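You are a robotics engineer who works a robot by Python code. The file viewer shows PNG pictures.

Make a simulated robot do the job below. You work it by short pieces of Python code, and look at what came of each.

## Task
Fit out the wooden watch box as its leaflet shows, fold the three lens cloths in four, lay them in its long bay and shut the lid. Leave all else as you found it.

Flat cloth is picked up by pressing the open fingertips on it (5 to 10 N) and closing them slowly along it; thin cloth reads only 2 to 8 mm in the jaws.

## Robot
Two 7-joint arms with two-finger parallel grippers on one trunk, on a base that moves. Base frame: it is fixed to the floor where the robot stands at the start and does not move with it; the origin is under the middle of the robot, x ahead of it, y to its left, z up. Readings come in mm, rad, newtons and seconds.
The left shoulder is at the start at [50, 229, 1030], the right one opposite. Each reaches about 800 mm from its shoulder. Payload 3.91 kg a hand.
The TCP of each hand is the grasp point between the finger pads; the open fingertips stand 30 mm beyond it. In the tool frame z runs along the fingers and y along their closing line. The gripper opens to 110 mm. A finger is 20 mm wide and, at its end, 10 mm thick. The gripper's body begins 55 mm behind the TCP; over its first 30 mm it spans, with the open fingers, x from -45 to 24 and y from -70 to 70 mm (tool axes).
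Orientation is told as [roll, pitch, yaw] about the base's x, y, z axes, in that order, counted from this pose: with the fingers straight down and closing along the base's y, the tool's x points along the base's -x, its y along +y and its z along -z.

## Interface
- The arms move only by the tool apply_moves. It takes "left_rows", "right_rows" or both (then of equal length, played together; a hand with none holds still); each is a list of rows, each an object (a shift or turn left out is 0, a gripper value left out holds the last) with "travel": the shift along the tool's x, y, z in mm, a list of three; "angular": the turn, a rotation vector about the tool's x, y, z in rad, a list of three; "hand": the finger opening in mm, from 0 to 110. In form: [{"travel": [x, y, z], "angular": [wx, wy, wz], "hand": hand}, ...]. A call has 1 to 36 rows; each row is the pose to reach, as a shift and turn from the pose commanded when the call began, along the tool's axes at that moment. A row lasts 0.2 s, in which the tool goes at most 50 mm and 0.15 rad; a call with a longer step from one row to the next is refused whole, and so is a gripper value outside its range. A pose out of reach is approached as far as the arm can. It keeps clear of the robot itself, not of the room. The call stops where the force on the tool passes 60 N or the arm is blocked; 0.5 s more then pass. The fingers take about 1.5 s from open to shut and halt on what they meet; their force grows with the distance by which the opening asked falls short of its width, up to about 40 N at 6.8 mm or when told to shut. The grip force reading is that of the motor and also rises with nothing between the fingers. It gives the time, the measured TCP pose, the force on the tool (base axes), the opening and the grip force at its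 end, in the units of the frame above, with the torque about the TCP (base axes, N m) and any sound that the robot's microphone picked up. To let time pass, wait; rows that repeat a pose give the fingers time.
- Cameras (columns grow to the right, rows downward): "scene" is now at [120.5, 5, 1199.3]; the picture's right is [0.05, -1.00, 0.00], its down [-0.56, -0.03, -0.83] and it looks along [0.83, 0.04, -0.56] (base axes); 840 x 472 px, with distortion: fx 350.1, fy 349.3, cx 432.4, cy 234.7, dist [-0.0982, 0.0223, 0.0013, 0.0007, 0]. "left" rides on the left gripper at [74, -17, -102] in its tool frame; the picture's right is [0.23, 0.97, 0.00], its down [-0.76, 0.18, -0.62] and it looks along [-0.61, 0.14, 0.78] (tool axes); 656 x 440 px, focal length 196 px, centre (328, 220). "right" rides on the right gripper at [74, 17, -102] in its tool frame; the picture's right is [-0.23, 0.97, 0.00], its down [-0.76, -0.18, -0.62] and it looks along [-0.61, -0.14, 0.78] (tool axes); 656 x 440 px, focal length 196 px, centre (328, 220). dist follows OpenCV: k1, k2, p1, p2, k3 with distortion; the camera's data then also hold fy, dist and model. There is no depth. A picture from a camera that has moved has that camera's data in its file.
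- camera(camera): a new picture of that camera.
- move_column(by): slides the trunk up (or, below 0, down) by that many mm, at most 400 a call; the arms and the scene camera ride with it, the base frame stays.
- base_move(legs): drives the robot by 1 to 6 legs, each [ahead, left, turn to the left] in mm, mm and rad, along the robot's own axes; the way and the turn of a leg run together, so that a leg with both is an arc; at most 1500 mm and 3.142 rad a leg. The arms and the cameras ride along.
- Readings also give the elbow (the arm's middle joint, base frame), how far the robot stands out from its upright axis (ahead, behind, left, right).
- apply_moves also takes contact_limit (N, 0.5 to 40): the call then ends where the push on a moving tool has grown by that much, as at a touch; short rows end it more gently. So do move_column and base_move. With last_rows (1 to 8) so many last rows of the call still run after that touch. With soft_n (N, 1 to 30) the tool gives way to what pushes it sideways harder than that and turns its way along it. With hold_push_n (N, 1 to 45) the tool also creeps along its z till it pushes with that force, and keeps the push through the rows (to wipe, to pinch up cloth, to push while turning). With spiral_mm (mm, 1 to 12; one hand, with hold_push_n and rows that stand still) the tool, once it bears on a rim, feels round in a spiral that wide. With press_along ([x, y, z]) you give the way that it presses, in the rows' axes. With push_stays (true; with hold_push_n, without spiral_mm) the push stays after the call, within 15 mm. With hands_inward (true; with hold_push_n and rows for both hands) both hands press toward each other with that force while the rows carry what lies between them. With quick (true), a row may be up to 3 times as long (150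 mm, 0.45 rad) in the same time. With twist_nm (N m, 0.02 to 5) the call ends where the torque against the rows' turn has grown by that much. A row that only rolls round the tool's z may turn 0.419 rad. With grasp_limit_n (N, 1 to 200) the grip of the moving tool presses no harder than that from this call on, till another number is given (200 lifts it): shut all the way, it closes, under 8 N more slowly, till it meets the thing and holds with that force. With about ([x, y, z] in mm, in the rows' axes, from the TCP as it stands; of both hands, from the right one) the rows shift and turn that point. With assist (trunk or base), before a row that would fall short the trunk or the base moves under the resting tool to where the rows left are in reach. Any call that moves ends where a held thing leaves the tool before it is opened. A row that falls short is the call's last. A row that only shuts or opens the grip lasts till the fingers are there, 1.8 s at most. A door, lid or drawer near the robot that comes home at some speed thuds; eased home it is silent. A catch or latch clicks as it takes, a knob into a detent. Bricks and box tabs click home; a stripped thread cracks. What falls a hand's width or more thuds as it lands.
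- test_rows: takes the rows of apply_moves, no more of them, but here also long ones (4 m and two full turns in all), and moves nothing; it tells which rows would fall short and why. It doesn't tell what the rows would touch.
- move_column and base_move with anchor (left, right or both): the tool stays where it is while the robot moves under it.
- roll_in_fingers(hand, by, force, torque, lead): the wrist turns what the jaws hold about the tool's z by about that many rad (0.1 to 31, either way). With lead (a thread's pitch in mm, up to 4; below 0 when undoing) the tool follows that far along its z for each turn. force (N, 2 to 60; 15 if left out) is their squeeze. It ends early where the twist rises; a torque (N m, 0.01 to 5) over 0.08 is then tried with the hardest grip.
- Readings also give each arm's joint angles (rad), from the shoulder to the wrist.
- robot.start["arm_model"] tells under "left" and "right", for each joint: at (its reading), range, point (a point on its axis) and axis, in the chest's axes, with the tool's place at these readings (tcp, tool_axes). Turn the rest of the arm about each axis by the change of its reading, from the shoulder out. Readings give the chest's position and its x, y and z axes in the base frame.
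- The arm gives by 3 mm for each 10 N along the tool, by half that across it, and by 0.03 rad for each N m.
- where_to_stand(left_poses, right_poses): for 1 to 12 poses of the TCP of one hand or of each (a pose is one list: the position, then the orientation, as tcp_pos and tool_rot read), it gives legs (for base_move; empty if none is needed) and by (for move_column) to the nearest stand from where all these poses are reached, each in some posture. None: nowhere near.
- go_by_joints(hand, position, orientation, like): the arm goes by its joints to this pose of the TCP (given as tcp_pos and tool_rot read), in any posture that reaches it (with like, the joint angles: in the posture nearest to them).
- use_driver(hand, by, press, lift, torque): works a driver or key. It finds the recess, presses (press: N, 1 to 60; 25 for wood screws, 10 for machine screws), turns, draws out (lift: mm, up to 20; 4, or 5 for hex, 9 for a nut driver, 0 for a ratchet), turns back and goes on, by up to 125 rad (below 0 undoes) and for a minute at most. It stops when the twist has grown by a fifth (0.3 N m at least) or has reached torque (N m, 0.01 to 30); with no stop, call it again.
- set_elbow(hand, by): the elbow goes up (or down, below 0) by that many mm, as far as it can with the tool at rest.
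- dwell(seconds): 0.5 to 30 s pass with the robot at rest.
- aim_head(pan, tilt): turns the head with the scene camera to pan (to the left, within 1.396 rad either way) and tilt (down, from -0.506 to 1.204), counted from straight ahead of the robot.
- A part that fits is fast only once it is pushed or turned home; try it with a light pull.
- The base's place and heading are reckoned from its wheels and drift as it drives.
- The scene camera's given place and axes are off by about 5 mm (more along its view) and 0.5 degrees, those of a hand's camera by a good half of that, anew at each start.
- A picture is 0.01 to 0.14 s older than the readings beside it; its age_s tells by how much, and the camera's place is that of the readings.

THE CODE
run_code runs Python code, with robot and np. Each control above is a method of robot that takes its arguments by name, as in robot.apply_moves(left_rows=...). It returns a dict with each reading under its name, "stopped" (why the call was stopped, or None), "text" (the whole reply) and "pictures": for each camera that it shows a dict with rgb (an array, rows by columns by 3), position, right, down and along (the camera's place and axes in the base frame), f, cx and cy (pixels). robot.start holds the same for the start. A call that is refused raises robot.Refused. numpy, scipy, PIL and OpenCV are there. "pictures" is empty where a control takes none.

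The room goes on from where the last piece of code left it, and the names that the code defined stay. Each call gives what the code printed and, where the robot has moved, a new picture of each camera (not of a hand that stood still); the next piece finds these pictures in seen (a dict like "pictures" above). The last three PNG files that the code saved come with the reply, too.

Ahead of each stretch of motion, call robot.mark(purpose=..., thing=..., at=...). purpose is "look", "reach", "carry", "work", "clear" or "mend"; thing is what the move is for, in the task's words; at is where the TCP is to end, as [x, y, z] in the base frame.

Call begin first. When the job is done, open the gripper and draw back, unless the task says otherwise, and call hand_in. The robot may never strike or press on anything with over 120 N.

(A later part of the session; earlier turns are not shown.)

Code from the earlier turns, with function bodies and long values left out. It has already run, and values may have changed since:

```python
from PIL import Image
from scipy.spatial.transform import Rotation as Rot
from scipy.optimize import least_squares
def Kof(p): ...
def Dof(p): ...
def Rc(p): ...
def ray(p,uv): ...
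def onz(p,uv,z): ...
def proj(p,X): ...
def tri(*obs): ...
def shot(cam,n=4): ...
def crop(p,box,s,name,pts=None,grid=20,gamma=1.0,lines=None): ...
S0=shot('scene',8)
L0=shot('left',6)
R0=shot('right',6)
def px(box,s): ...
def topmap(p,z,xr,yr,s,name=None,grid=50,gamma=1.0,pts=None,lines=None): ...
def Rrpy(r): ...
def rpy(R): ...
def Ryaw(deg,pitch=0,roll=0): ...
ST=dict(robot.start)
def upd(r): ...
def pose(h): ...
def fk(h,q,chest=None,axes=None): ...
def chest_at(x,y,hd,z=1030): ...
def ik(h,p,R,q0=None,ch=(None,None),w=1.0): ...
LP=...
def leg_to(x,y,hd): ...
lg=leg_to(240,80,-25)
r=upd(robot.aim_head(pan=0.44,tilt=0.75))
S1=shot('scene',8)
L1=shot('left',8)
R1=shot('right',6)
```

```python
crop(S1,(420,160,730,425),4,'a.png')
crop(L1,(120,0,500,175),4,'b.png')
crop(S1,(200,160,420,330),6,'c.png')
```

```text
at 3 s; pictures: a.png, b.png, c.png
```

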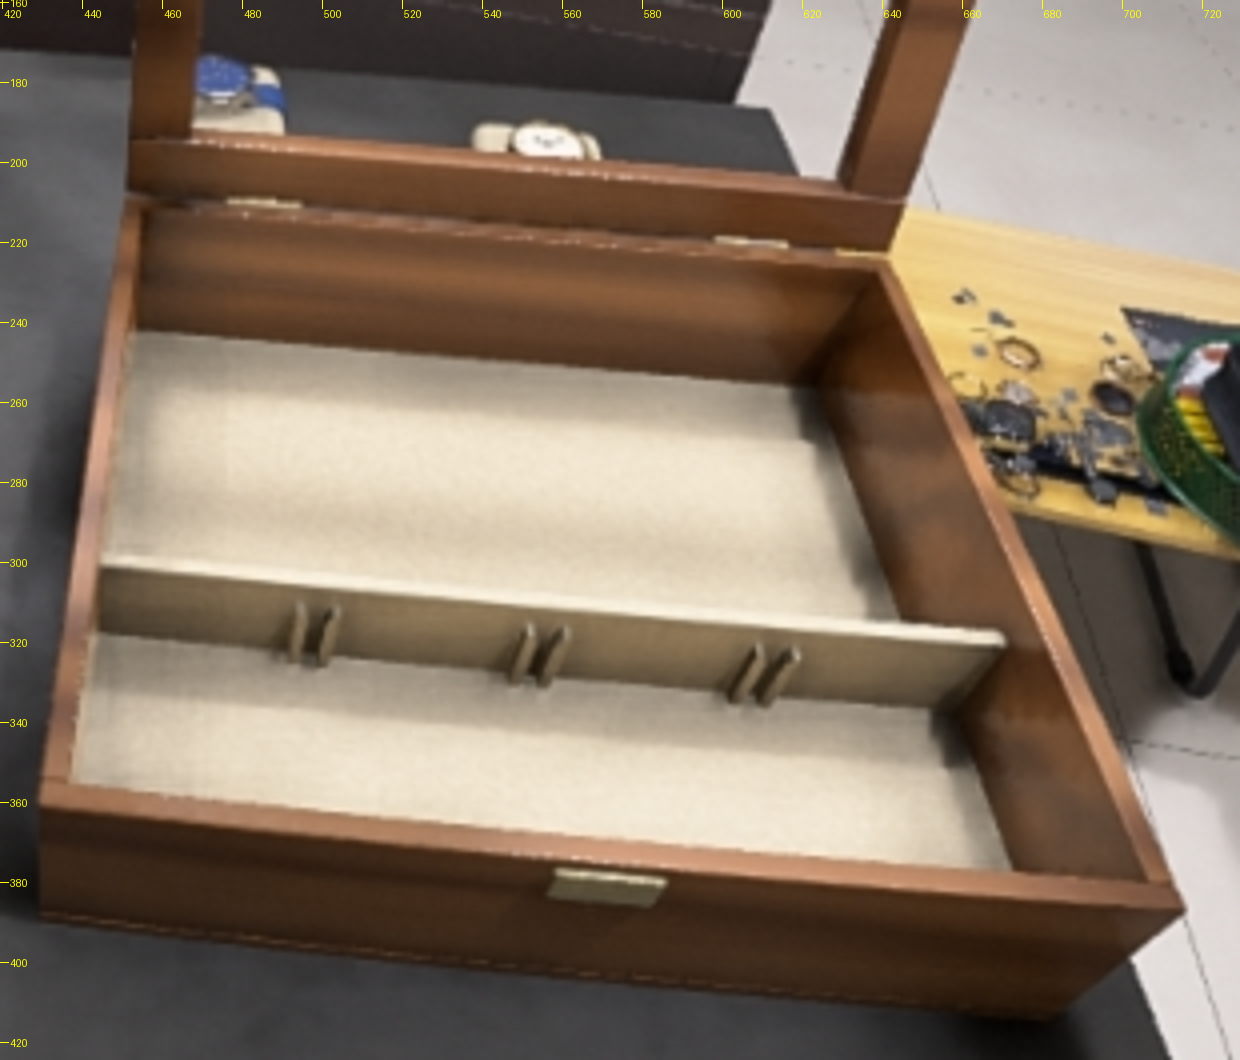

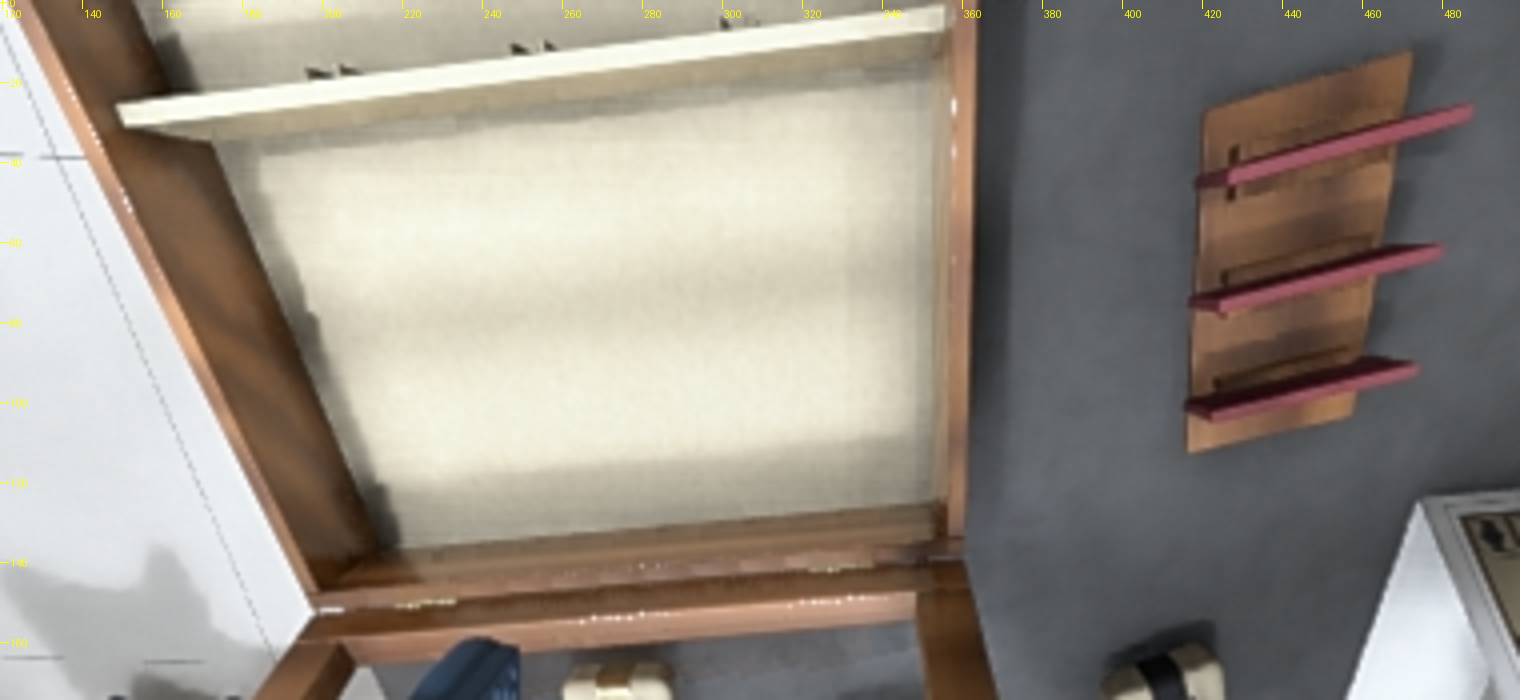

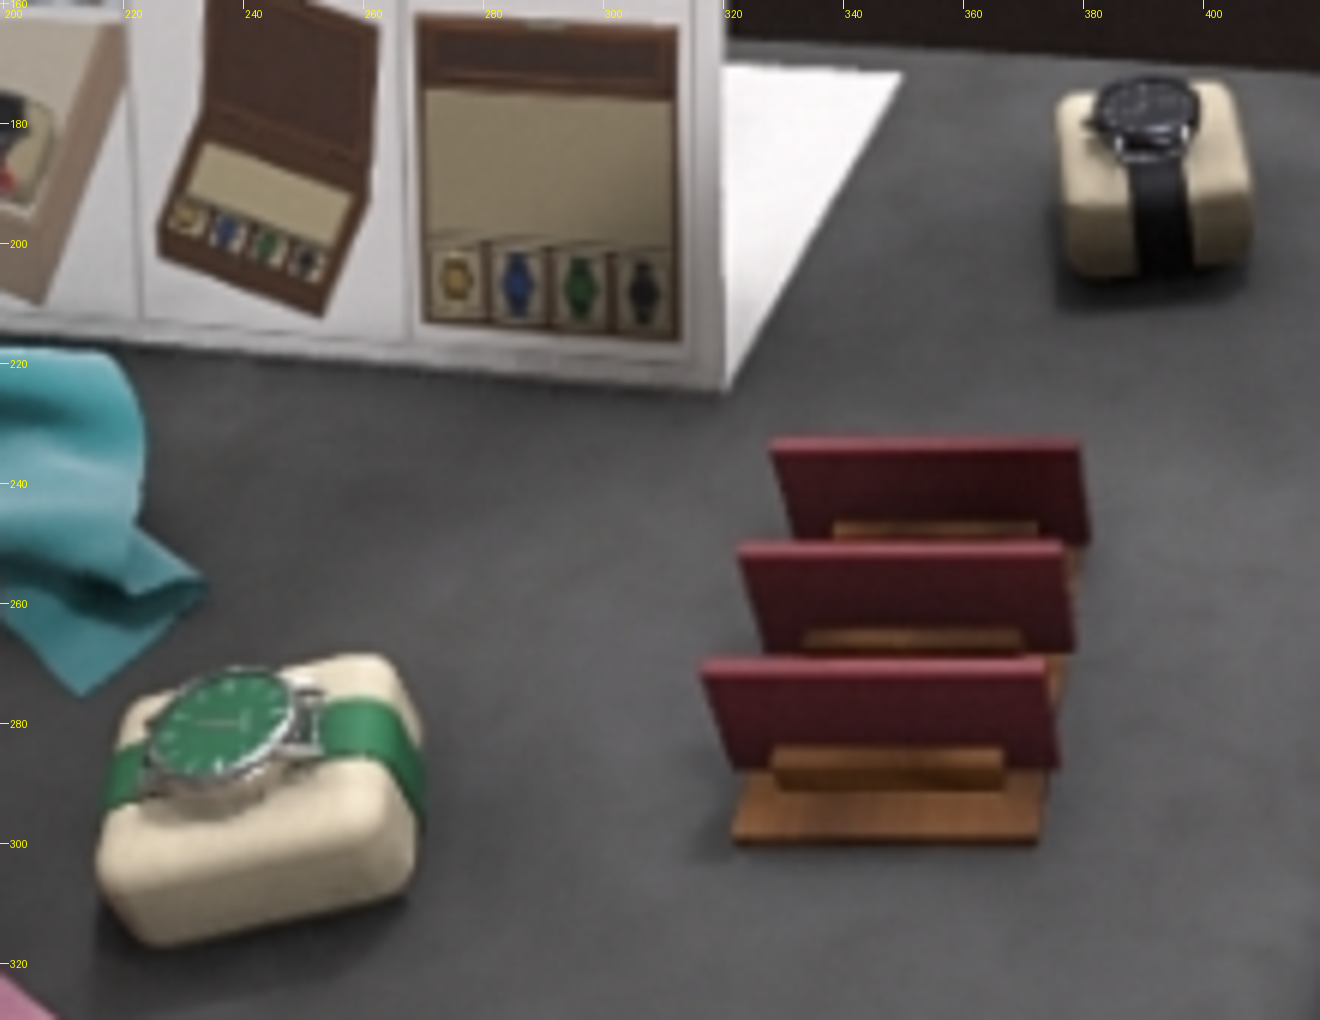

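```python
OBS=[] # (view name, point name, uv)
VIEWS={'S0':(S0,'scene',0),'L0':(L0,'left',0),'R0':(R0,'right',0),'S1':(S1,'scene',1),'L1':(L1,'left',1),'R1':(R1,'right',1)}
def add(v,f,**kw):
    for k,xy in kw.items(): OBS.append((v,k,f(*xy)))
add('S0',px((390,180),5),FLt=(91,518),FRt=(1113,643),FLb=(100,686),FRb=(1045,810),BLt=(240,118),BRt=(962,187),wR=(1010,474),wL=(177,382),tFR=(1198,987),
    r3r=(813,480),r3l=(779,477),r2r=(598,458),r2l=(565,454),r1r=(386,432),r1l=(356,429),fBR=(917,324),fBL=(253,258))
add('L0',px((50,20),4),FLt=(950,407),FRt=(76,64),FLb=(971,373),FRb=(260,84),BLt=(853,836),BRt=(278,695),wR=(229,364),r3r=(420,404),r3l=(444,414),r2r=(592,463),r2l=(614,472),r1r=(750,517),r1l=(773,524),fBR=(381,635))
add('R0',px((330,80),4),FLt=(738,287),FLb=(642,243),FRb=(108,297),wL=(625,439),tFR=(42,192),
    d1L=(912,455),d1R=(757,485),d2L=(884,507),d2R=(734,531),d3L=(855,553),d3R=(714,575),leaf=(828,583),pink=(1195,242))
add('S0',px((240,170),7),d1L=(668,487),d1R=(962,493),d2L=(708,413),d2R=(985,417),d3L=(741,344),d3R=(1006,348),leaf=(705,339),pink=(119,772),leaf2=(887,113),teal=(125,538),blk=(1095,122),grn=(262,510))
add('L0',px((290,130),4),d1L=(244,298),d1R=(108,274),d2L=(225,349),d2R=(95,329),d3L=(208,394),d3R=(85,376),leaf=(227,436),pink=(496,191))
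add('S1',px((420,160),4),FLt=(39,803),FRt=(1185,909),FLb=(39,919),FRb=(1054,1020),BLt=(126,199),BRt=(886,257),wR=(1003,638),wL=(101,560),r1l=(301,607),r1r=(335,611),r2l=(529,627),r2r=(566,631),r3l=(757,648),r3r=(795,652),fBR=(814,385),fBL=(134,331),gold=(547,142),blu=(217,74))
add('S1',px((200,160),6),d1L=(700,666),d1R=(1043,665),d2L=(738,547),d2R=(1061,545),d3L=(770,443),d3R=(1079,442),leaf=(727,392),leaf2=(904,72),teal=(80,696),blk=(1147,103),grn=(222,722))
add('L1',px((120,0),4),BLt=(966,558),BRt=(312,604),wR=(119,115),wL=(944,18),fBR=(380,552),fBL=(934,503),d1L=(1473,112),d1R=(1229,177),d2L=(1444,252),d2R=(1220,307),d3L=(1418,370),d3R=(1211,416),leaf=(1420,498))
add('L1',px((240,120),6),gold=(209,403),blu=(623,452),blk=(1050,386),leaf2=(1246,480))
OBS.append(('S1','pink',(214.5,335.5)))
OBS+= [('S0','lidL',(443.5,71.7)),('S0','lidR',(606.5,78.7)),('S1','lidR',(702,38))]
def boxpts(B):
    x,y,z,th,W,D,H,t,fl,wu,wz,rp,rg,rz,ru=B
    c,s=np.cos(th),np.sin(th);f=lambda u,v,w:np.array([x+c*u-s*v,y+s*u+c*v,z+w])
    d=dict(FLt=f(0,W/2,H),FRt=f(0,-W/2,H),FLb=f(0,W/2,0),FRb=f(0,-W/2,0),BLt=f(D,W/2,H),BRt=f(D,-W/2,H),wL=f(wu,W/2-t,wz),wR=f(wu,-W/2+t,wz),fBL=f(D-t,W/2-t,fl),fBR=f(D-t,-W/2+t,fl))
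    for i in range(3):
        d[f'r{i+1}l']=f(ru,(1-i)*rp+rg/2,rz);d[f'r{i+1}r']=f(ru,(1-i)*rp-rg/2,rz)
    return d
BOX=np.array([517,-86,748,-.12,315,275,72,8,8,95,52,76,11,40,90.])
ONTABLE={'tFR':0,'leaf':1,'leaf2':1,'pink':2,'teal':2}
CAL={'scene':np.zeros(6),'left':np.zeros(6),'right':np.zeros(6)};STAND={};VERR={};PTS={}
def fix(p,cam,st=None,ve=None,cal=None):
    cal=CAL[cam] if cal is None else cal
    R=Rc(p);o=np.array(p['position'],float)+R.T@cal[:3];R=(R.T@Rot.from_rotvec(cal[3:]).as_matrix()).T
    if ve is not None: o=o+ve[:3];R=R@Rot.from_rotvec(ve[3:]).as_matrix().T
    if st is not None:
        Z=Rot.from_rotvec([0,0,st[2]]).as_matrix();o=Z@o+[st[0],st[1],0];R=R@Z.T
    q=dict(p);q.update(position=o,right=R[0],down=R[1],along=R[2]);return q
EXTRA=[]
def BA(cur,verbose=True):
    global BOX
    bn=set(boxpts(BOX));names=sorted({k for v,k,_ in OBS}-bn)
    names=[k for k in names if sum(o[1]==k for o in OBS)>=2 or k in ONTABLE]
    sts=sorted({v[2] for v in VIEWS.values()}-{cur});vs=list(VIEWS)
    for k in names:
        if k not in PTS:
            ob=[(VIEWS[v][0],uv) for v,kk,uv in OBS if kk==k];PTS[k]=tri(*ob)[0] if len(ob)>1 else onz(*ob[0],748)
    x0=np.r_[CAL['scene'],CAL['left'],CAL['right'],BOX,np.ravel([STAND.get(s,np.zeros(3)) for s in sts]),np.ravel([VERR.get(v,np.zeros(6)) for v in vs]),np.ravel([PTS[k] for k in names])]
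    def un(x):
        cal=dict(scene=x[:6],left=x[6:12],right=x[12:18]);B=x[18:33];i=33
        S={s:x[i+3*j:i+3*j+3] for j,s in enumerate(sts)};i+=3*len(sts)
        V={v:x[i+6*j:i+6*j+6] for j,v in enumerate(vs)};i+=6*len(vs)
        P={k:x[i+3*j:i+3*j+3] for j,k in enumerate(names)};return cal,B,S,V,P
    def f(x,det=False):
        cal,B,S,V,P=un(x);P={**P,**boxpts(B)};res=[];dd=[]
        for v in vs:
            p,cam,s=VIEWS[v];q=fix(p,cam,S.get(s),V[v],cal[cam]);ob=[(k,uv) for vv,k,uv in OBS if vv==v and k in P]
            if ob:
                e=proj(q,[P[k] for k,_ in ob])-np.array([uv for _,uv in ob]);res.append(e.ravel()/.45);dd+=[(v,k,ee) for (k,_),ee in zip(ob,e)]
            res.append(V[v]/(np.r_[[.5]*3,[.001]*3] if cam=='scene' else np.r_[[1.5]*3,[.004]*3]))
        if det: return dd
        res+=[cal['scene']/np.r_[4,4,6,[.008]*3],cal['left']/np.r_[[2.5]*3,[.005]*3],cal['right']/np.r_[[2.5]*3,[.005]*3]]
        res+=[S[s]/[10,10,.02] for s in sts]
        res.append([(P[k][2]-B[2]-h)/1. for k,h in ONTABLE.items() if k in P])
        for g in EXTRA: res.append(np.atleast_1d(g(P,B,cal)))
        return np.concatenate(res)
    s=least_squares(f,x0,loss='soft_l1',f_scale=2.5,x_scale='jac',max_nfev=40)
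    cal,B,S,V,P=un(s.x);CAL.update(cal);BOX=B;STAND.clear();STAND.update(S);VERR.update(V);PTS.update(P)
    dd=f(s.x,True);print('rms',np.sqrt(np.mean([e**2 for _,_,e in dd])),[(v,k,e.round(1)) for v,k,e in dd if np.abs(e).max()>1.3])
    if verbose:
        print(CAL,STAND);print('BOX',BOX,np.degrees(BOX[3]))
        for v in vs: print(v,VERR[v])
        for k in names: print(k,PTS[k].round(1))
def FV(v): return fix(VIEWS[v][0],VIEWS[v][1],STAND.get(VIEWS[v][2]),VERR.get(v))
BA(1)
```

```text
rms 0.3600296063924777 [('L0', 'BLt', array([-0.4,  1.6])), ('L1', 'BRt', array([-0.2,  1.3]))]
{'scene': array([-0.856, -0.041, -3.307,  0.012, -0.006, -0.001]), 'left': array([ 0.043,  0.712, -3.206,  0.001,  0.002,  0.001]), 'right': array([-0.444, -0.488,  3.607, -0.001, -0.005,  0.002])} {0: array([-0.332, -0.464, -0.008])}
BOX [518.514 -88.725 749.623  -0.135 315.813 275.683  76.068   7.232   7.458 101.164  57.69   76.149  11.648  48.915  95.388] -7.733540155897796
S0 [-0.089  0.048  0.005  0.    -0.     0.   ]
L0 [ 0.272 -0.164  1.593  0.002  0.002 -0.   ]
R0 [ 0.523 -0.28  -1.023 -0.002 -0.    -0.003]
S1 [ 0.068 -0.04  -0.002 -0.     0.    -0.   ]
L1 [-0.608  0.377 -0.509 -0.001 -0.001  0.001]
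R1 [ 0.  0. -0. -0.  0.  0.]
blk [951.5 145.  799.3]
blu [941.8 -22.3 803. ]
d1L [704.3 239.9 794.3]
d1R [704.  151.3 795. ]
d2L [746.3 239.5 794.7]
d2R [746.3 151.4 794.7]
d3L [788.2 239.5 794.1]
d3R [787.6 151.2 794.4]
gold [ 886.6 -175.7  800.4]
grn [682.9 357.2 797. ]
leaf [860.6 278.6 752. ]
leaf2 [1051.9  252.5  751.2]
lidR [ 826.3 -288.1 1096.7]
pink [615.7 383.2 751.2]
tFR [ 430.2 -271.1  749.3]
teal [730.8 437.8 751.3]
at 3 s; pictures: none, as the robot has not moved
```

```python
from scipy.spatial.transform import Slerp
from scipy.ndimage import gaussian_filter1d
CMD={'left':None,'right':None};HAND={'left':110,'right':110}
def cur(h): return CMD[h] if CMD[h] is not None else pose(h)
def dense(h,wps,v,w,blend,start=None):
    p0,R0_=cur(h) if start is None else start
    P=[p0];Q=[R0_];H=[HAND[h]];T=[0]
    for wp in wps:
        p=np.array(wp[0],float);R=Q[-1] if len(wp)<2 or wp[1] is None else wp[1];hh=H[-1] if len(wp)<3 or wp[2] is None else wp[2]
        vv=v if len(wp)<4 else wp[3]
        dt=max(np.linalg.norm(p-P[-1])/vv,Rot.from_matrix(Q[-1].T@R).magnitude()/w,abs(hh-H[-1])/16,1e-3)
        P.append(p);Q.append(R);H.append(hh);T.append(T[-1]+dt)
    T=np.array(T);N=600;t=np.linspace(0,T[-1],N)
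    PP=np.stack([np.interp(t,T,np.array(P)[:,i]) for i in range(3)],1);HH=np.interp(t,T,H)
    q=Slerp(T,Rot.from_matrix(Q))(np.clip(t,0,T[-1])).as_quat()
    for i in range(1,N):
        if q[i]@q[i-1]<0:q[i]*=-1
    if blend and len(wps)>1:
        sg=min(blend/T[-1]*N,N/8);k=int(4*sg)+1
        def sm(A):
            B=np.r_[2*A[0]-A[k:0:-1],A,2*A[-1]-A[-2:-k-2:-1]];return gaussian_filter1d(B,sg,axis=0)[k:-k]
        PP=sm(PP);q=sm(q)
    return T[-1],PP,q,HH
def sample(D,n,ease=True):
    T,PP,q,HH=D;s=np.arange(1,n+1)/n
    if ease and n>3:
        vel=np.ones(n);vel[0]=.55;vel[-1]=.4
        if n>6: vel[-2]=.8
        s=np.cumsum(vel)/vel.sum()
    idx=s*(len(PP)-1);g=lambda A:np.stack([np.interp(idx,np.arange(len(A)),A[:,i]) for i in range(A.shape[1])],1)
    return g(PP),Rot.from_quat(g(q)).as_matrix(),g(HH[:,None])[:,0]
def torows(h,P,R,H,start=None):
    p0,R0_=cur(h) if start is None else start;rows=[]
    for p,r,hh in zip(P,R,H):
        row=dict(travel=[float(x) for x in R0_.T@(p-p0)],angular=[float(x) for x in Rot.from_matrix(R0_.T@r).as_rotvec()])
        if abs(H[-1]-HAND[h])>.01 or np.ptp(H)>.01: row['hand']=float(np.clip(hh,0,110))
        rows.append(row)
    return rows
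def show(r,hs=('left','right')):
    print('t',r.get('time'),'stopped:',r['stopped'])
    for h in hs:
        print(' ',h,r[h+'_tcp_pos'],np.degrees(r[h+'_tool_rot']).round(1),'F',r[h+'_force'],'T',r[h+'_wrist_torque'],'w',r[h+'_gripper_width'],'g',r[h+'_finger_force'],'q',np.round(r[h+'_joint angles'],2),'el',r[h+'_elbow'])
    known=('time','left_','right_','trunk travel','robot x','stands out','chest','head pan')
    ex=[l for l in r['text'].split('\n') if not l.startswith(known)]
    if ex: print('  ',ex)
def go(left=None,right=None,v=42,w=.13,blend=.7,hold=0,test=False,quiet=False,ease=True,**kw):
    W={h:x for h,x in(('left',left),('right',right)) if x is not None}
    D={h:dense(h,x,v,w,blend) for h,x in W.items()}
    T=max(d[0] for d in D.values());n=max(1,int(np.ceil(T+(1.25 if T>2.5 and ease else 0)-1e-6)))
    S={h:sample(d,n,ease) for h,d in D.items()}
    if hold: S={h:tuple(np.concatenate([a]+[a[-1:]]*hold) for a in s) for h,s in S.items()};n+=hold
    if test:
        ii=np.unique(np.linspace(0,n-1,min(n,36)).round().astype(int))
        print(n,'rows;',robot.test_rows(**{h+'_rows':torows(h,*[a[ii] for a in s]) for h,s in S.items()})['text']);return S
    i=0
    while i<n:
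        j=i+1
        while j<min(n,i+36) and all(Rot.from_matrix(cur(h)[1].T@s[1][j]).magnitude()<3.0 for h,s in S.items()): j+=1
        r=upd(robot.apply_moves(**{h+'_rows':torows(h,*[a[i:j] for a in s]) for h,s in S.items()},**kw))
        for h,s in S.items():
            ok=r['stopped'] is None and not any(k in kw for k in('hold_push_n','soft_n','about')) and np.linalg.norm(pose(h)[0]-s[0][j-1])<5
            CMD[h]=(s[0][j-1],s[1][j-1]) if ok else None
            HAND[h]=s[2][j-1]
        if r['stopped']: break
        i=j
    if not quiet: show(r,W)
    return r
def grip(h,wd,n=1,**kw):
    r=upd(robot.apply_moves(**{h+'_rows':[dict(hand=float(wd))]*n},**kw));HAND[h]=wd;show(r,[h]);return r
def BW(u,v,w=0):
    x,y,z,th=BOX[:4];c,s=np.cos(th),np.sin(th);return np.array([x+c*u-s*v,y+s*u+c*v,z+w])
def WB(p):
    x,y,z,th=BOX[:4];c,s=np.cos(th),np.sin(th);d=np.array(p)-[x,y,z];return np.array([c*d[0]+s*d[1],-s*d[0]+c*d[1],d[2]])
wp=[([730,90,1060],Ryaw(15),80),([704,195.6,930],Ryaw(75),40),([704,195.6,860],Ryaw(90),28)]
S=go(left=wp,test=True)
```

```text
17 rows; every row is in reach
at 3 s; pictures: scene
```

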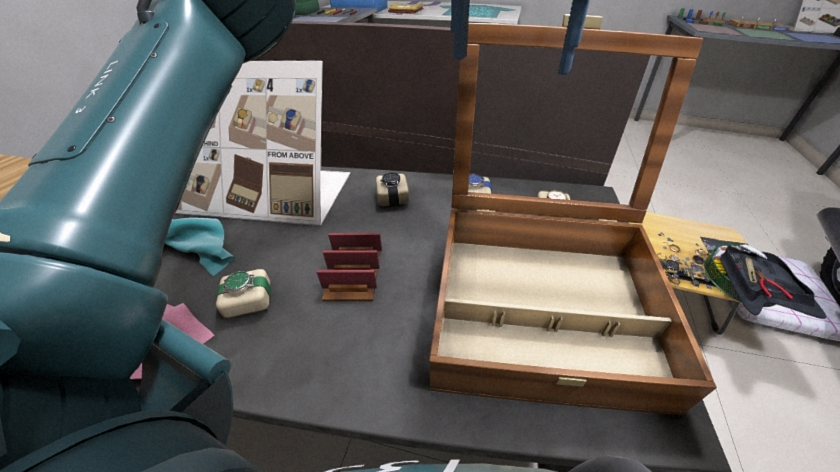

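```python
robot.mark(purpose='reach',thing='first divider',at=[704,196,803])
r=go(left=[([725,90,1060],Ryaw(15),80),([704,195.6,930],Ryaw(75),40),([704,195.6,850],Ryaw(90),28)])
S2=shot('scene',6);L2=shot('left',6)
q=fix(L2,'left');crop(L2,(200,40,460,270),5,'a.png',pts=proj(q,[PTS[k] for k in('d1L','d1R','d2L','d2R','d3L','d3R')]))
```

```text
t 7.7 stopped: None
  left [703.9, 195.5, 849.8] [ 0.1 -0.2 90.1] F [0.3, -0.7, -2.0] T [0.15, 0.05, 0.0] w 27.9 g 0.2 q [ 2.1   1.25 -2.14  2.14 -1.47  1.44 -0.27] el [603.8, 476.0, 1078.9]
   ["left joints allow a turn about the tool's z of: [2.618, -3.316]"]
at 8 s; pictures: scene, left, a.png
```

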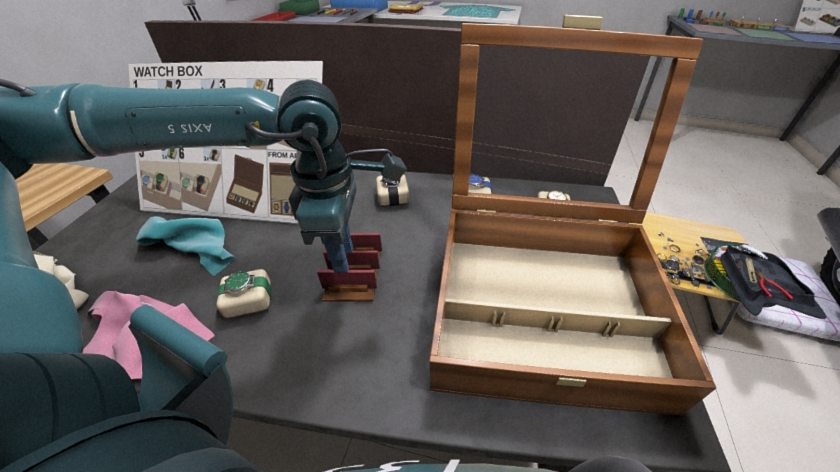

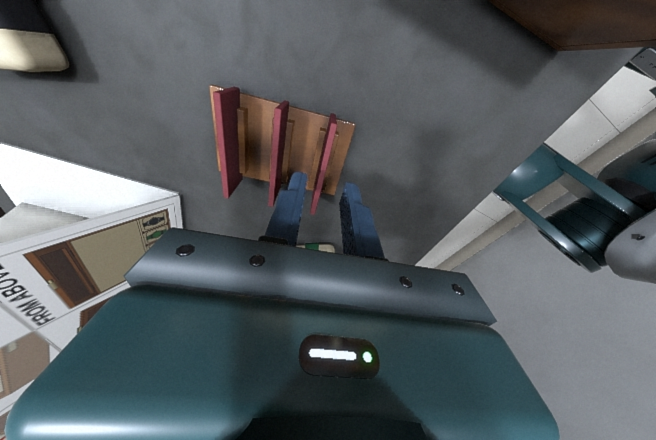

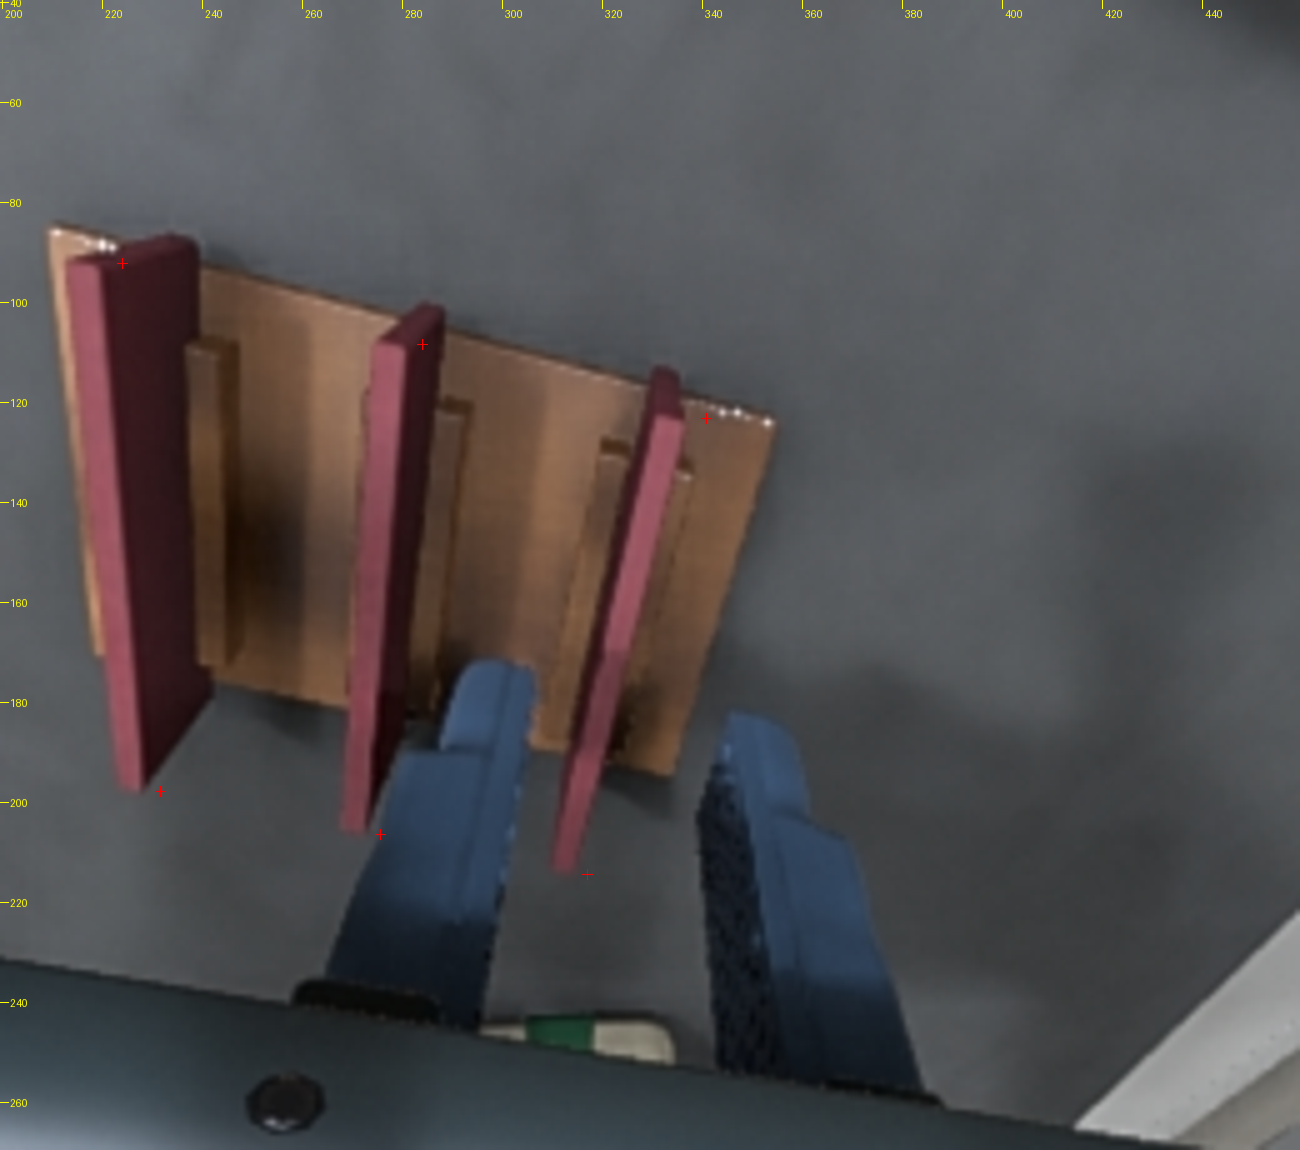

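```python
def fingerlines(h,q,w,ps=None):
    p,R=pose(h) if ps is None else ps;Ls=[]
    for s in(-1,1):
        y=s*w/2
        Ls.append(proj(q,[p+R@np.array(x) for x in[(10,y,-40),(10,y,30),(-10,y,30),(-10,y,-40)]]))
        Ls.append(proj(q,[p+R@np.array(x) for x in[(10,y,30),(10,y+s*10,30),(10,y+s*10,0)]]))
    return Ls
POSE={'L2':pose('left')}
crop(L2,(250,155,400,270),8,'a.png',lines=fingerlines('left',fix(L2,'left'),27.9),gamma=.7)
ps0=(np.array(robot.start['left_tcp_pos']),Rrpy(robot.start['left_tool_rot']))
crop(L0,(190,145,460,275),5,'b.png',lines=fingerlines('left',fix(L0,'left'),110,ps0),gamma=.7)
p,R=pose('left');print(R.T@(L2['position']-p),Rc(L2)@R)
p,R=ps0;print(R.T@(L0['position']-p),Rc(L0)@R)
p,R=pose('left');q=fix(S2,'scene')
crop(S2,(280,150,420,310),7,'c.png',lines=fingerlines('left',q,27.9),pts=proj(q,[PTS[k] for k in('d1L','d1R','d2L','d2R','d3L','d3R')]),gamma=.7)
```

```text
[  74.329  -17.23  -102.633] [[ 0.229  0.973  0.001]
 [-0.762  0.18  -0.622]
 [-0.606  0.142  0.783]]
[  73.873  -18.    -102.436] [[ 0.228  0.974  0.   ]
 [-0.761  0.178 -0.623]
 [-0.607  0.142  0.782]]
at 8 s; pictures: a.png, b.png, c.png
```

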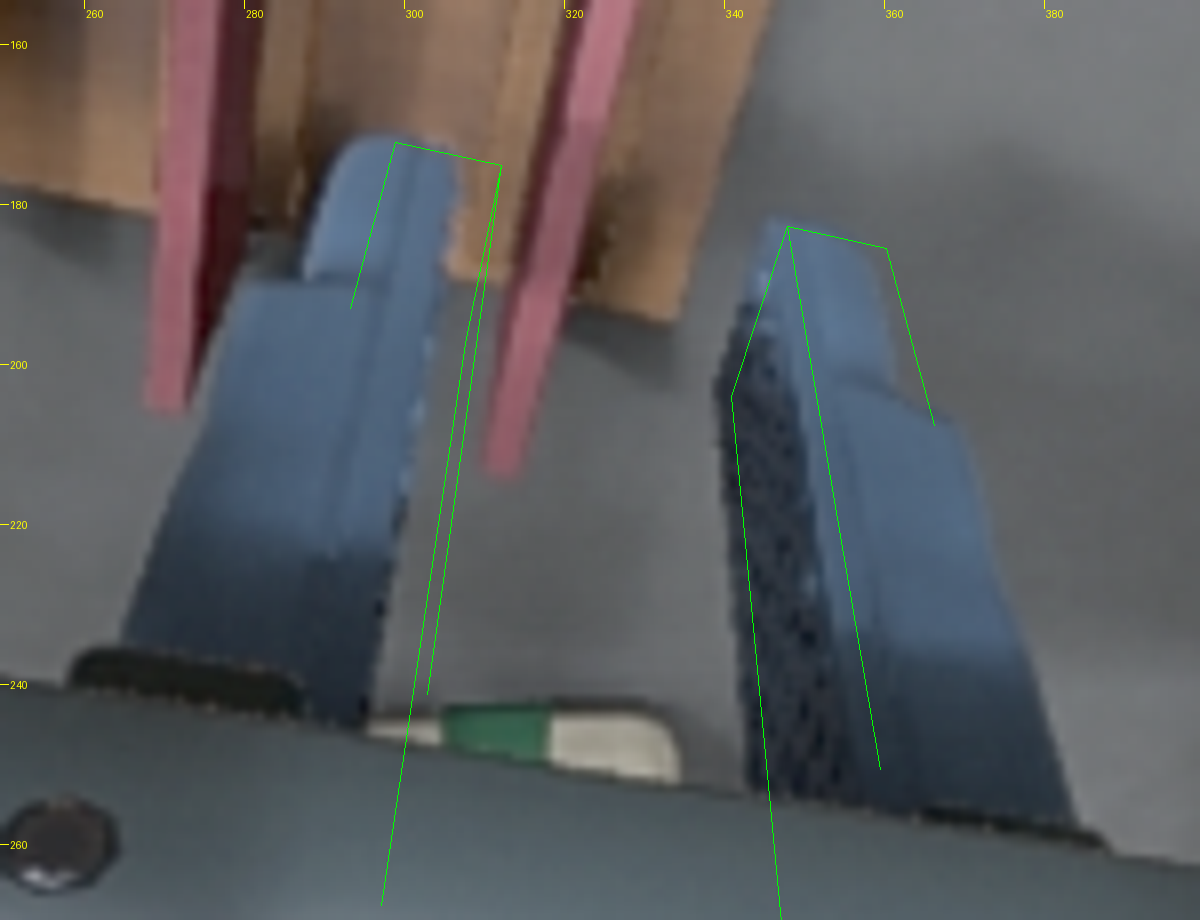

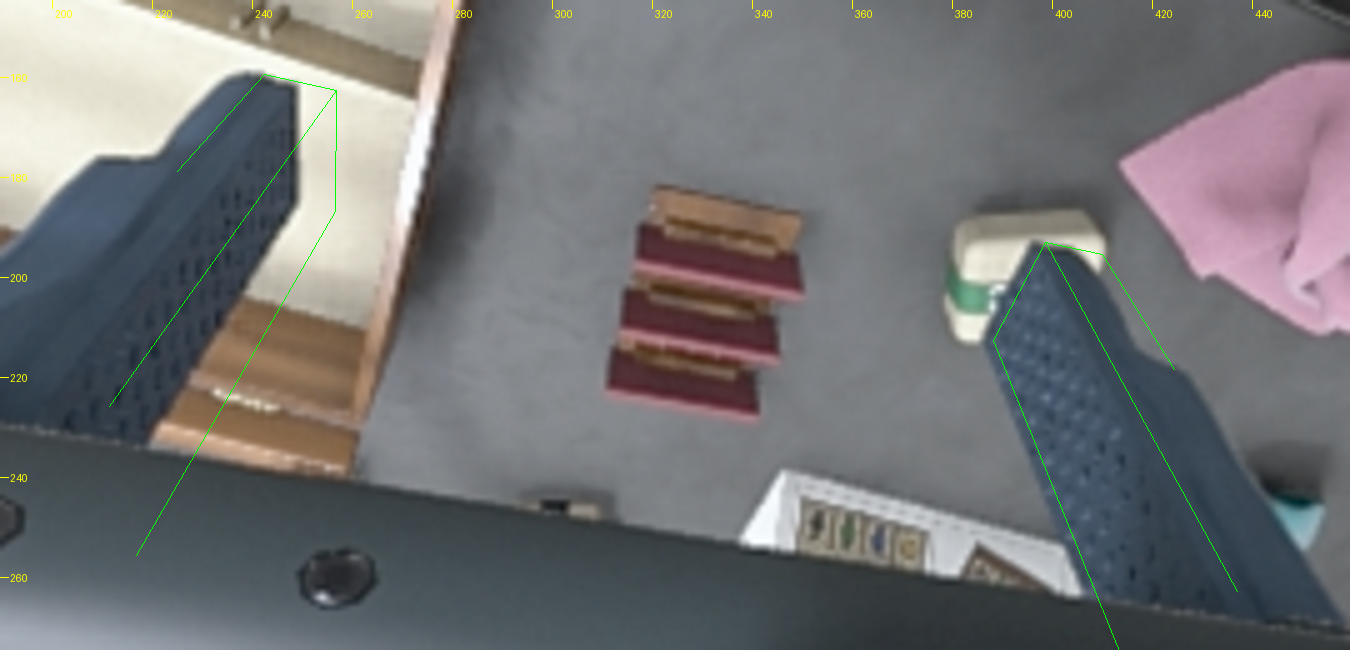

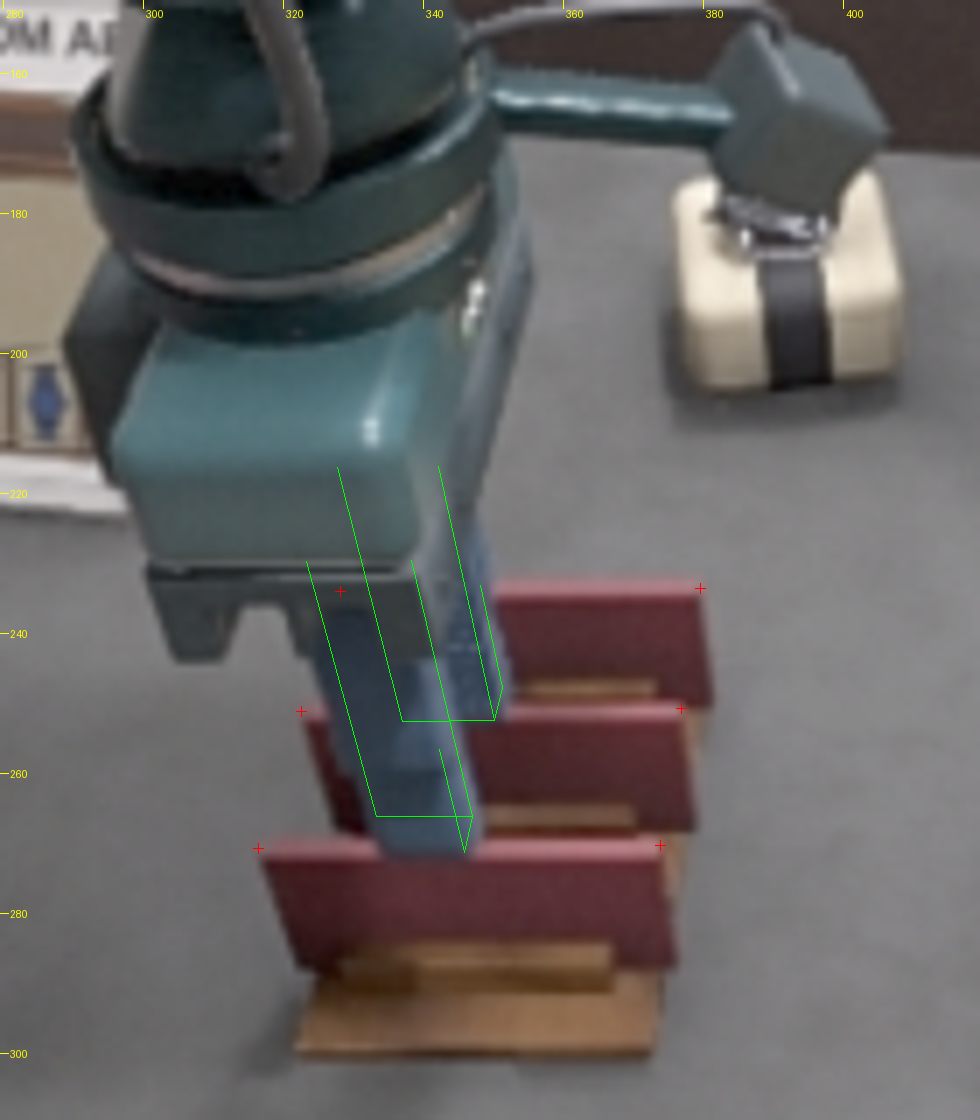

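```python
def mount(p,ps):
    t,R=ps;q=dict(p);M=Rc(p)@R;q.update(position=R.T@(p['position']-t),right=M[0],down=M[1],along=M[2]);q.pop('rgb');return q
ps1=(np.array([769.9,-22.4,1102.2]),Rrpy([0.002,0,-0.45]))
ms=[mount(L0,ps0),mount(L1,ps1),mount(L2,POSE['L2'])]
ML=dict(ms[0]);ML.update({k:np.mean([m[k] for m in ms],0) for k in('position','right','down','along')});print(ML)
a=px((250,155),8);b=px((190,145),5)
FING=[((10,-1,30),27.9,a(458,148)),((10,1,30),27.9,a(765,213)),((-10,1,30),27.9,a(713,378)),
      ((10,-1,30),110,b(297,82)),((-10,-1,30),110,b(298,201)),((10,1,30),110,b(1033,238)),((-10,1,30),110,b(984,340))]
def fing(P,B,cal):
    q=fix(ML,'left',cal=cal['left'])
    X=[(x,s*(w/2+.6),z) for (x,s,z),w,uv in FING]
    return (proj(q,X)-np.array([f[2] for f in FING])).ravel()/.7
EXTRA[:]=[fing]
VIEWS['L2']=(L2,'left',1)
add('L2',px((200,40),5),d1R=(669,417),d1L=(563,872),d2R=(390,343),d2L=(354,832),d3R=(84,263),d3L=(131,791),rkBR=(47,226),rkFR=(777,417),rkFL=(675,775))
add('L1',px((120,0),4),rkFR=(1204,110),rkFL=(1413,50),rkBR=(1187,452))
add('S1',px((200,160),6),rkFR=(1039,834),rkFL=(731,834))
BA(1);print(fing(None,None,CAL)*.7)
q=fix(L2,'left')
for k,uv in [(k,uv) for v,k,uv in OBS if v=='L2' and k[0]=='d']: print(k,onz(q,uv,PTS[k][2]-VERR['L2'][2]))
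```

```text
{'position': array([  73.845,  -17.782, -102.502]), 'right': array([0.229, 0.973, 0.   ]), 'down': array([-0.761,  0.179, -0.623]), 'along': array([-0.607,  0.142,  0.782]), 'f': 196.0, 'cx': 328.0, 'cy': 220.0, 'age_s': 0.132}
rms 0.3450920192666351 [('L0', 'BLt', array([-0.4,  1.6])), ('L1', 'BRt', array([-0.3,  1.3]))]
{'scene': array([-3.012,  1.269, -2.021,  0.012, -0.007, -0.002]), 'left': array([3.332, 1.16 , 0.023, 0.001, 0.003, 0.001]), 'right': array([ 0.483, -0.586,  4.918, -0.001, -0.005,  0.002])} {0: array([-1.483, -1.027, -0.008])}
BOX [519.568 -87.061 745.535  -0.134 317.391 277.043  76.432   7.27    7.462 101.661  57.98   76.528  11.707  49.145  95.862] -7.6734950126335555
S0 [-0.122  0.061  0.017  0.    -0.     0.   ]
L0 [ 0.332 -0.59   1.944  0.001  0.001 -0.   ]
R0 [ 0.742  0.014 -1.286 -0.002 -0.    -0.003]
S1 [ 0.09  -0.023 -0.039 -0.     0.    -0.   ]
L1 [-1.298 -0.059 -0.038 -0.002  0.001  0.001]
R1 [-0.  0.  0. -0.  0. -0.]
L2 [ 0.452  0.293 -0.269  0.     0.    -0.001]
blk [954.3 148.2 795.4]
blu [944.7 -19.8 799.3]
d1L [705.9 243.3 790.5]
d1R [705.9 154.5 791. ]
d2L [748.2 243.  790.7]
d2R [747.8 154.3 791.2]
d3L [790.7 243.3 790.1]
d3R [789.8 154.4 790.5]
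gold [ 889.5 -174.1  796.5]
grn [684.4 361.3 793.1]
leaf [862.9 282.5 747.9]
leaf2 [1055.1  256.4  747.1]
lidR [ 829.  -287.1 1094.3]
pink [616.8 387.3 747.2]
rkBR [812.  158.1 752.4]
rkFL [682.3 238.4 751.1]
rkFR [682.8 158.1 750.3]
tFR [ 431.  -270.4  745.2]
teal [732.4 442.4 747.3]
[ 0.406 -0.192  0.384 -0.028 -0.118  1.082  0.132 -0.655  0.292  0.458 -0.085 -0.086 -0.738 -0.336]
d1R [705.488 154.208 791.298]
d1L [705.276 242.905 790.781]
d2R [747.209 154.033 791.441]
d2L [747.743 242.538 790.994]
d3R [789.403 154.169 790.762]
d3L [790.484 243.197 790.374]
at 8 s; pictures: none, as the robot has not moved
```

```python
r=go(left=[([705.4,198.6,828],Ryaw(90),24),([705.4,198.6,801],Ryaw(90),22)],v=22)
r=grip('left',0)
L3=shot('left',6);POSE['L3']=pose('left')
crop(L3,(220,60,440,280),5,'a.png',gamma=.8)
```

```text
t 8.7 stopped: None
  left [705.0, 197.9, 801.0] [ 0.1 -0.2 90.1] F [0.3, -1.0, -1.5] T [0.2, 0.04, 0.0] w 22.9 g 0.0 q [ 1.98  1.24 -2.18  2.13 -1.58  1.32 -0.26] el [610.0, 472.0, 1067.0]
   ["left joints allow a turn about the tool's z of: [2.618, -3.142]"]
t 9.4 stopped: None
  left [705.0, 198.0, 800.9] [ 0.1 -0.2 90.1] F [0.8, -1.0, -1.8] T [0.2, 0.11, 0.0] w 3.7 g 40.0 q [ 1.98  1.24 -2.18  2.13 -1.58  1.32 -0.26] el [610.0, 472.0, 1067.0]
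   ["left joints allow a turn about the tool's z of: [2.618, -3.142]"]
at 9 s; pictures: scene, left, a.png
```

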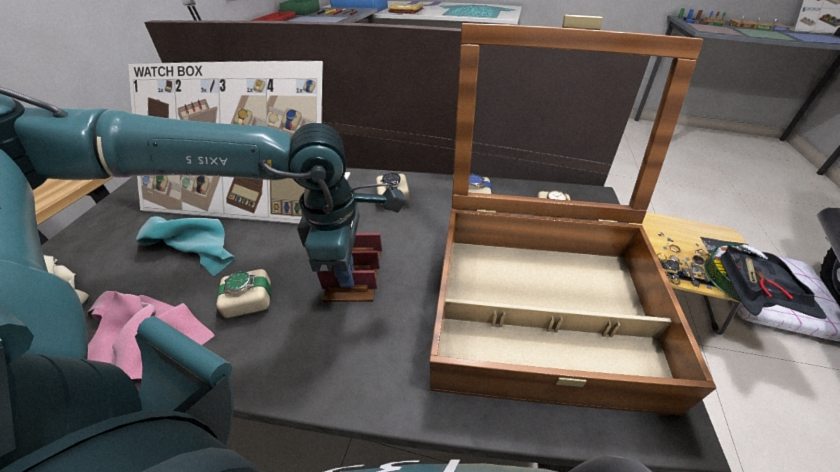

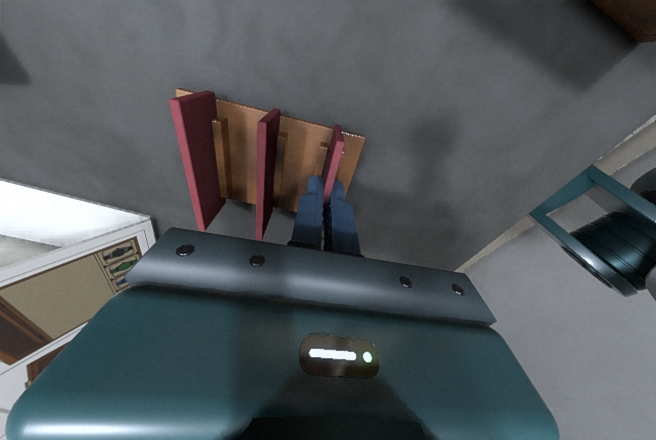

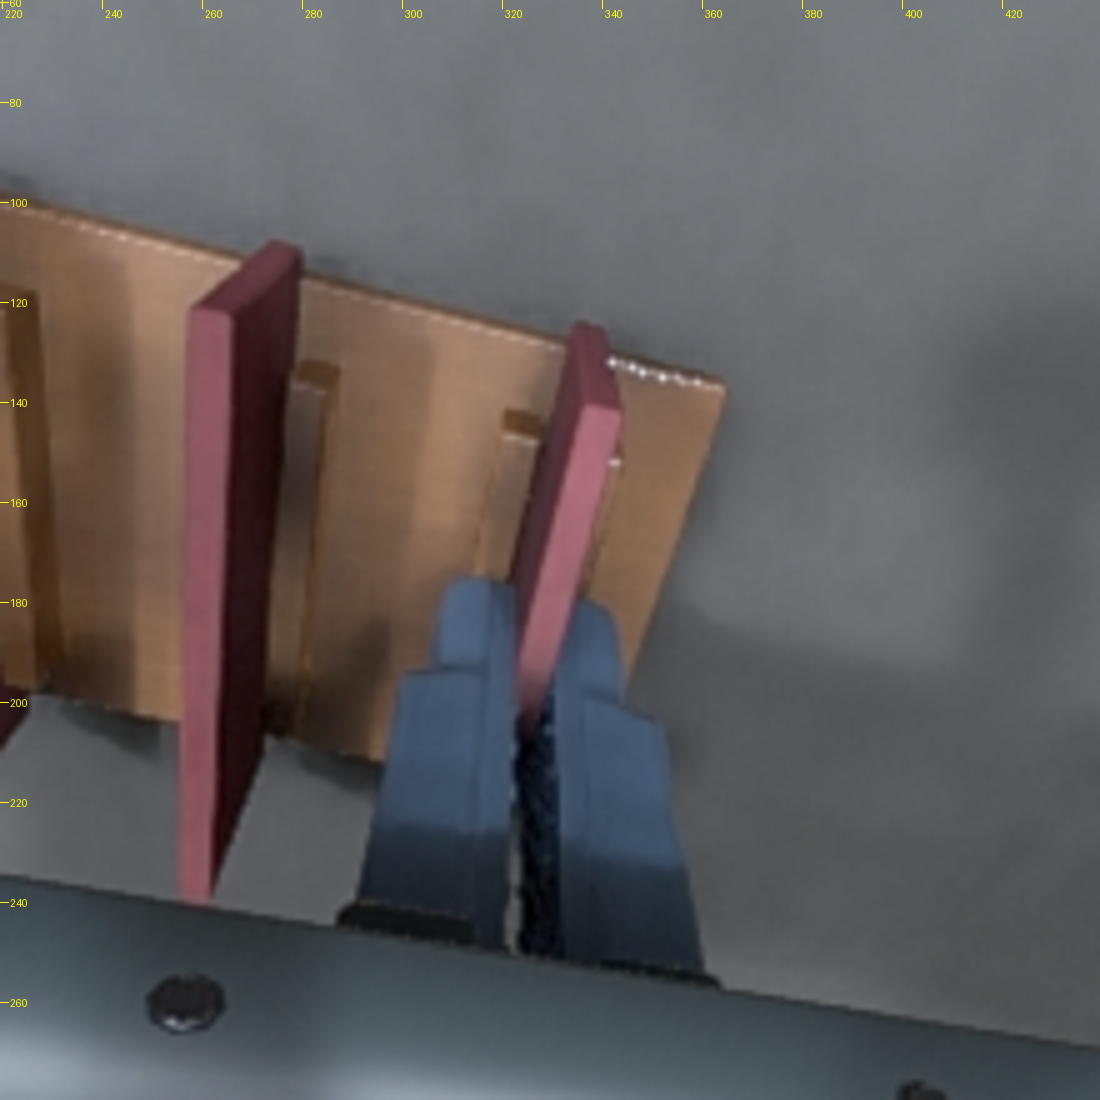

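```python
VIEWS['L3']=(L3,'left',1)
add('L3',px((220,60),5),d1R=(603,407),d2R=(212,311),d2L=(196,904),rkFR=(727,383))
YB=np.degrees(BOX[3])
tg=BW(53,76.5,0);tg[2]=880
robot.mark(purpose='carry',thing='first divider',at=[float(tg[0]),float(tg[1]),808])
r=go(left=[([705.4,198.6,865],Ryaw(90)),([660,130,900],Ryaw(120)),(tg+[0,10,15],Ryaw(180+YB-5)),(tg,Ryaw(180+YB))])
L4=shot('left',6);POSE['L4']=pose('left');S4=shot('scene',6)
q=fix(L4,'left');bp=boxpts(BOX)
crop(L4,(130,30,520,280),3.5,'a.png',pts=proj(q,list(bp.values())),gamma=.9)
```

```text
t 12.8 stopped: None
  left [581.6, -18.2, 879.6] [  0.1   0.2 172.4] F [0.3, -0.8, -2.3] T [0.18, 0.06, 0.0] w 3.7 g 39.9 q [ 2.09  0.44 -1.98  2.08 -1.22  1.22  1.8 ] el [663.1, 255.0, 1167.1]
   ["left joints allow a turn about the tool's z of: [4.887, -1.745]"]
at 13 s; pictures: scene, left, a.png
```

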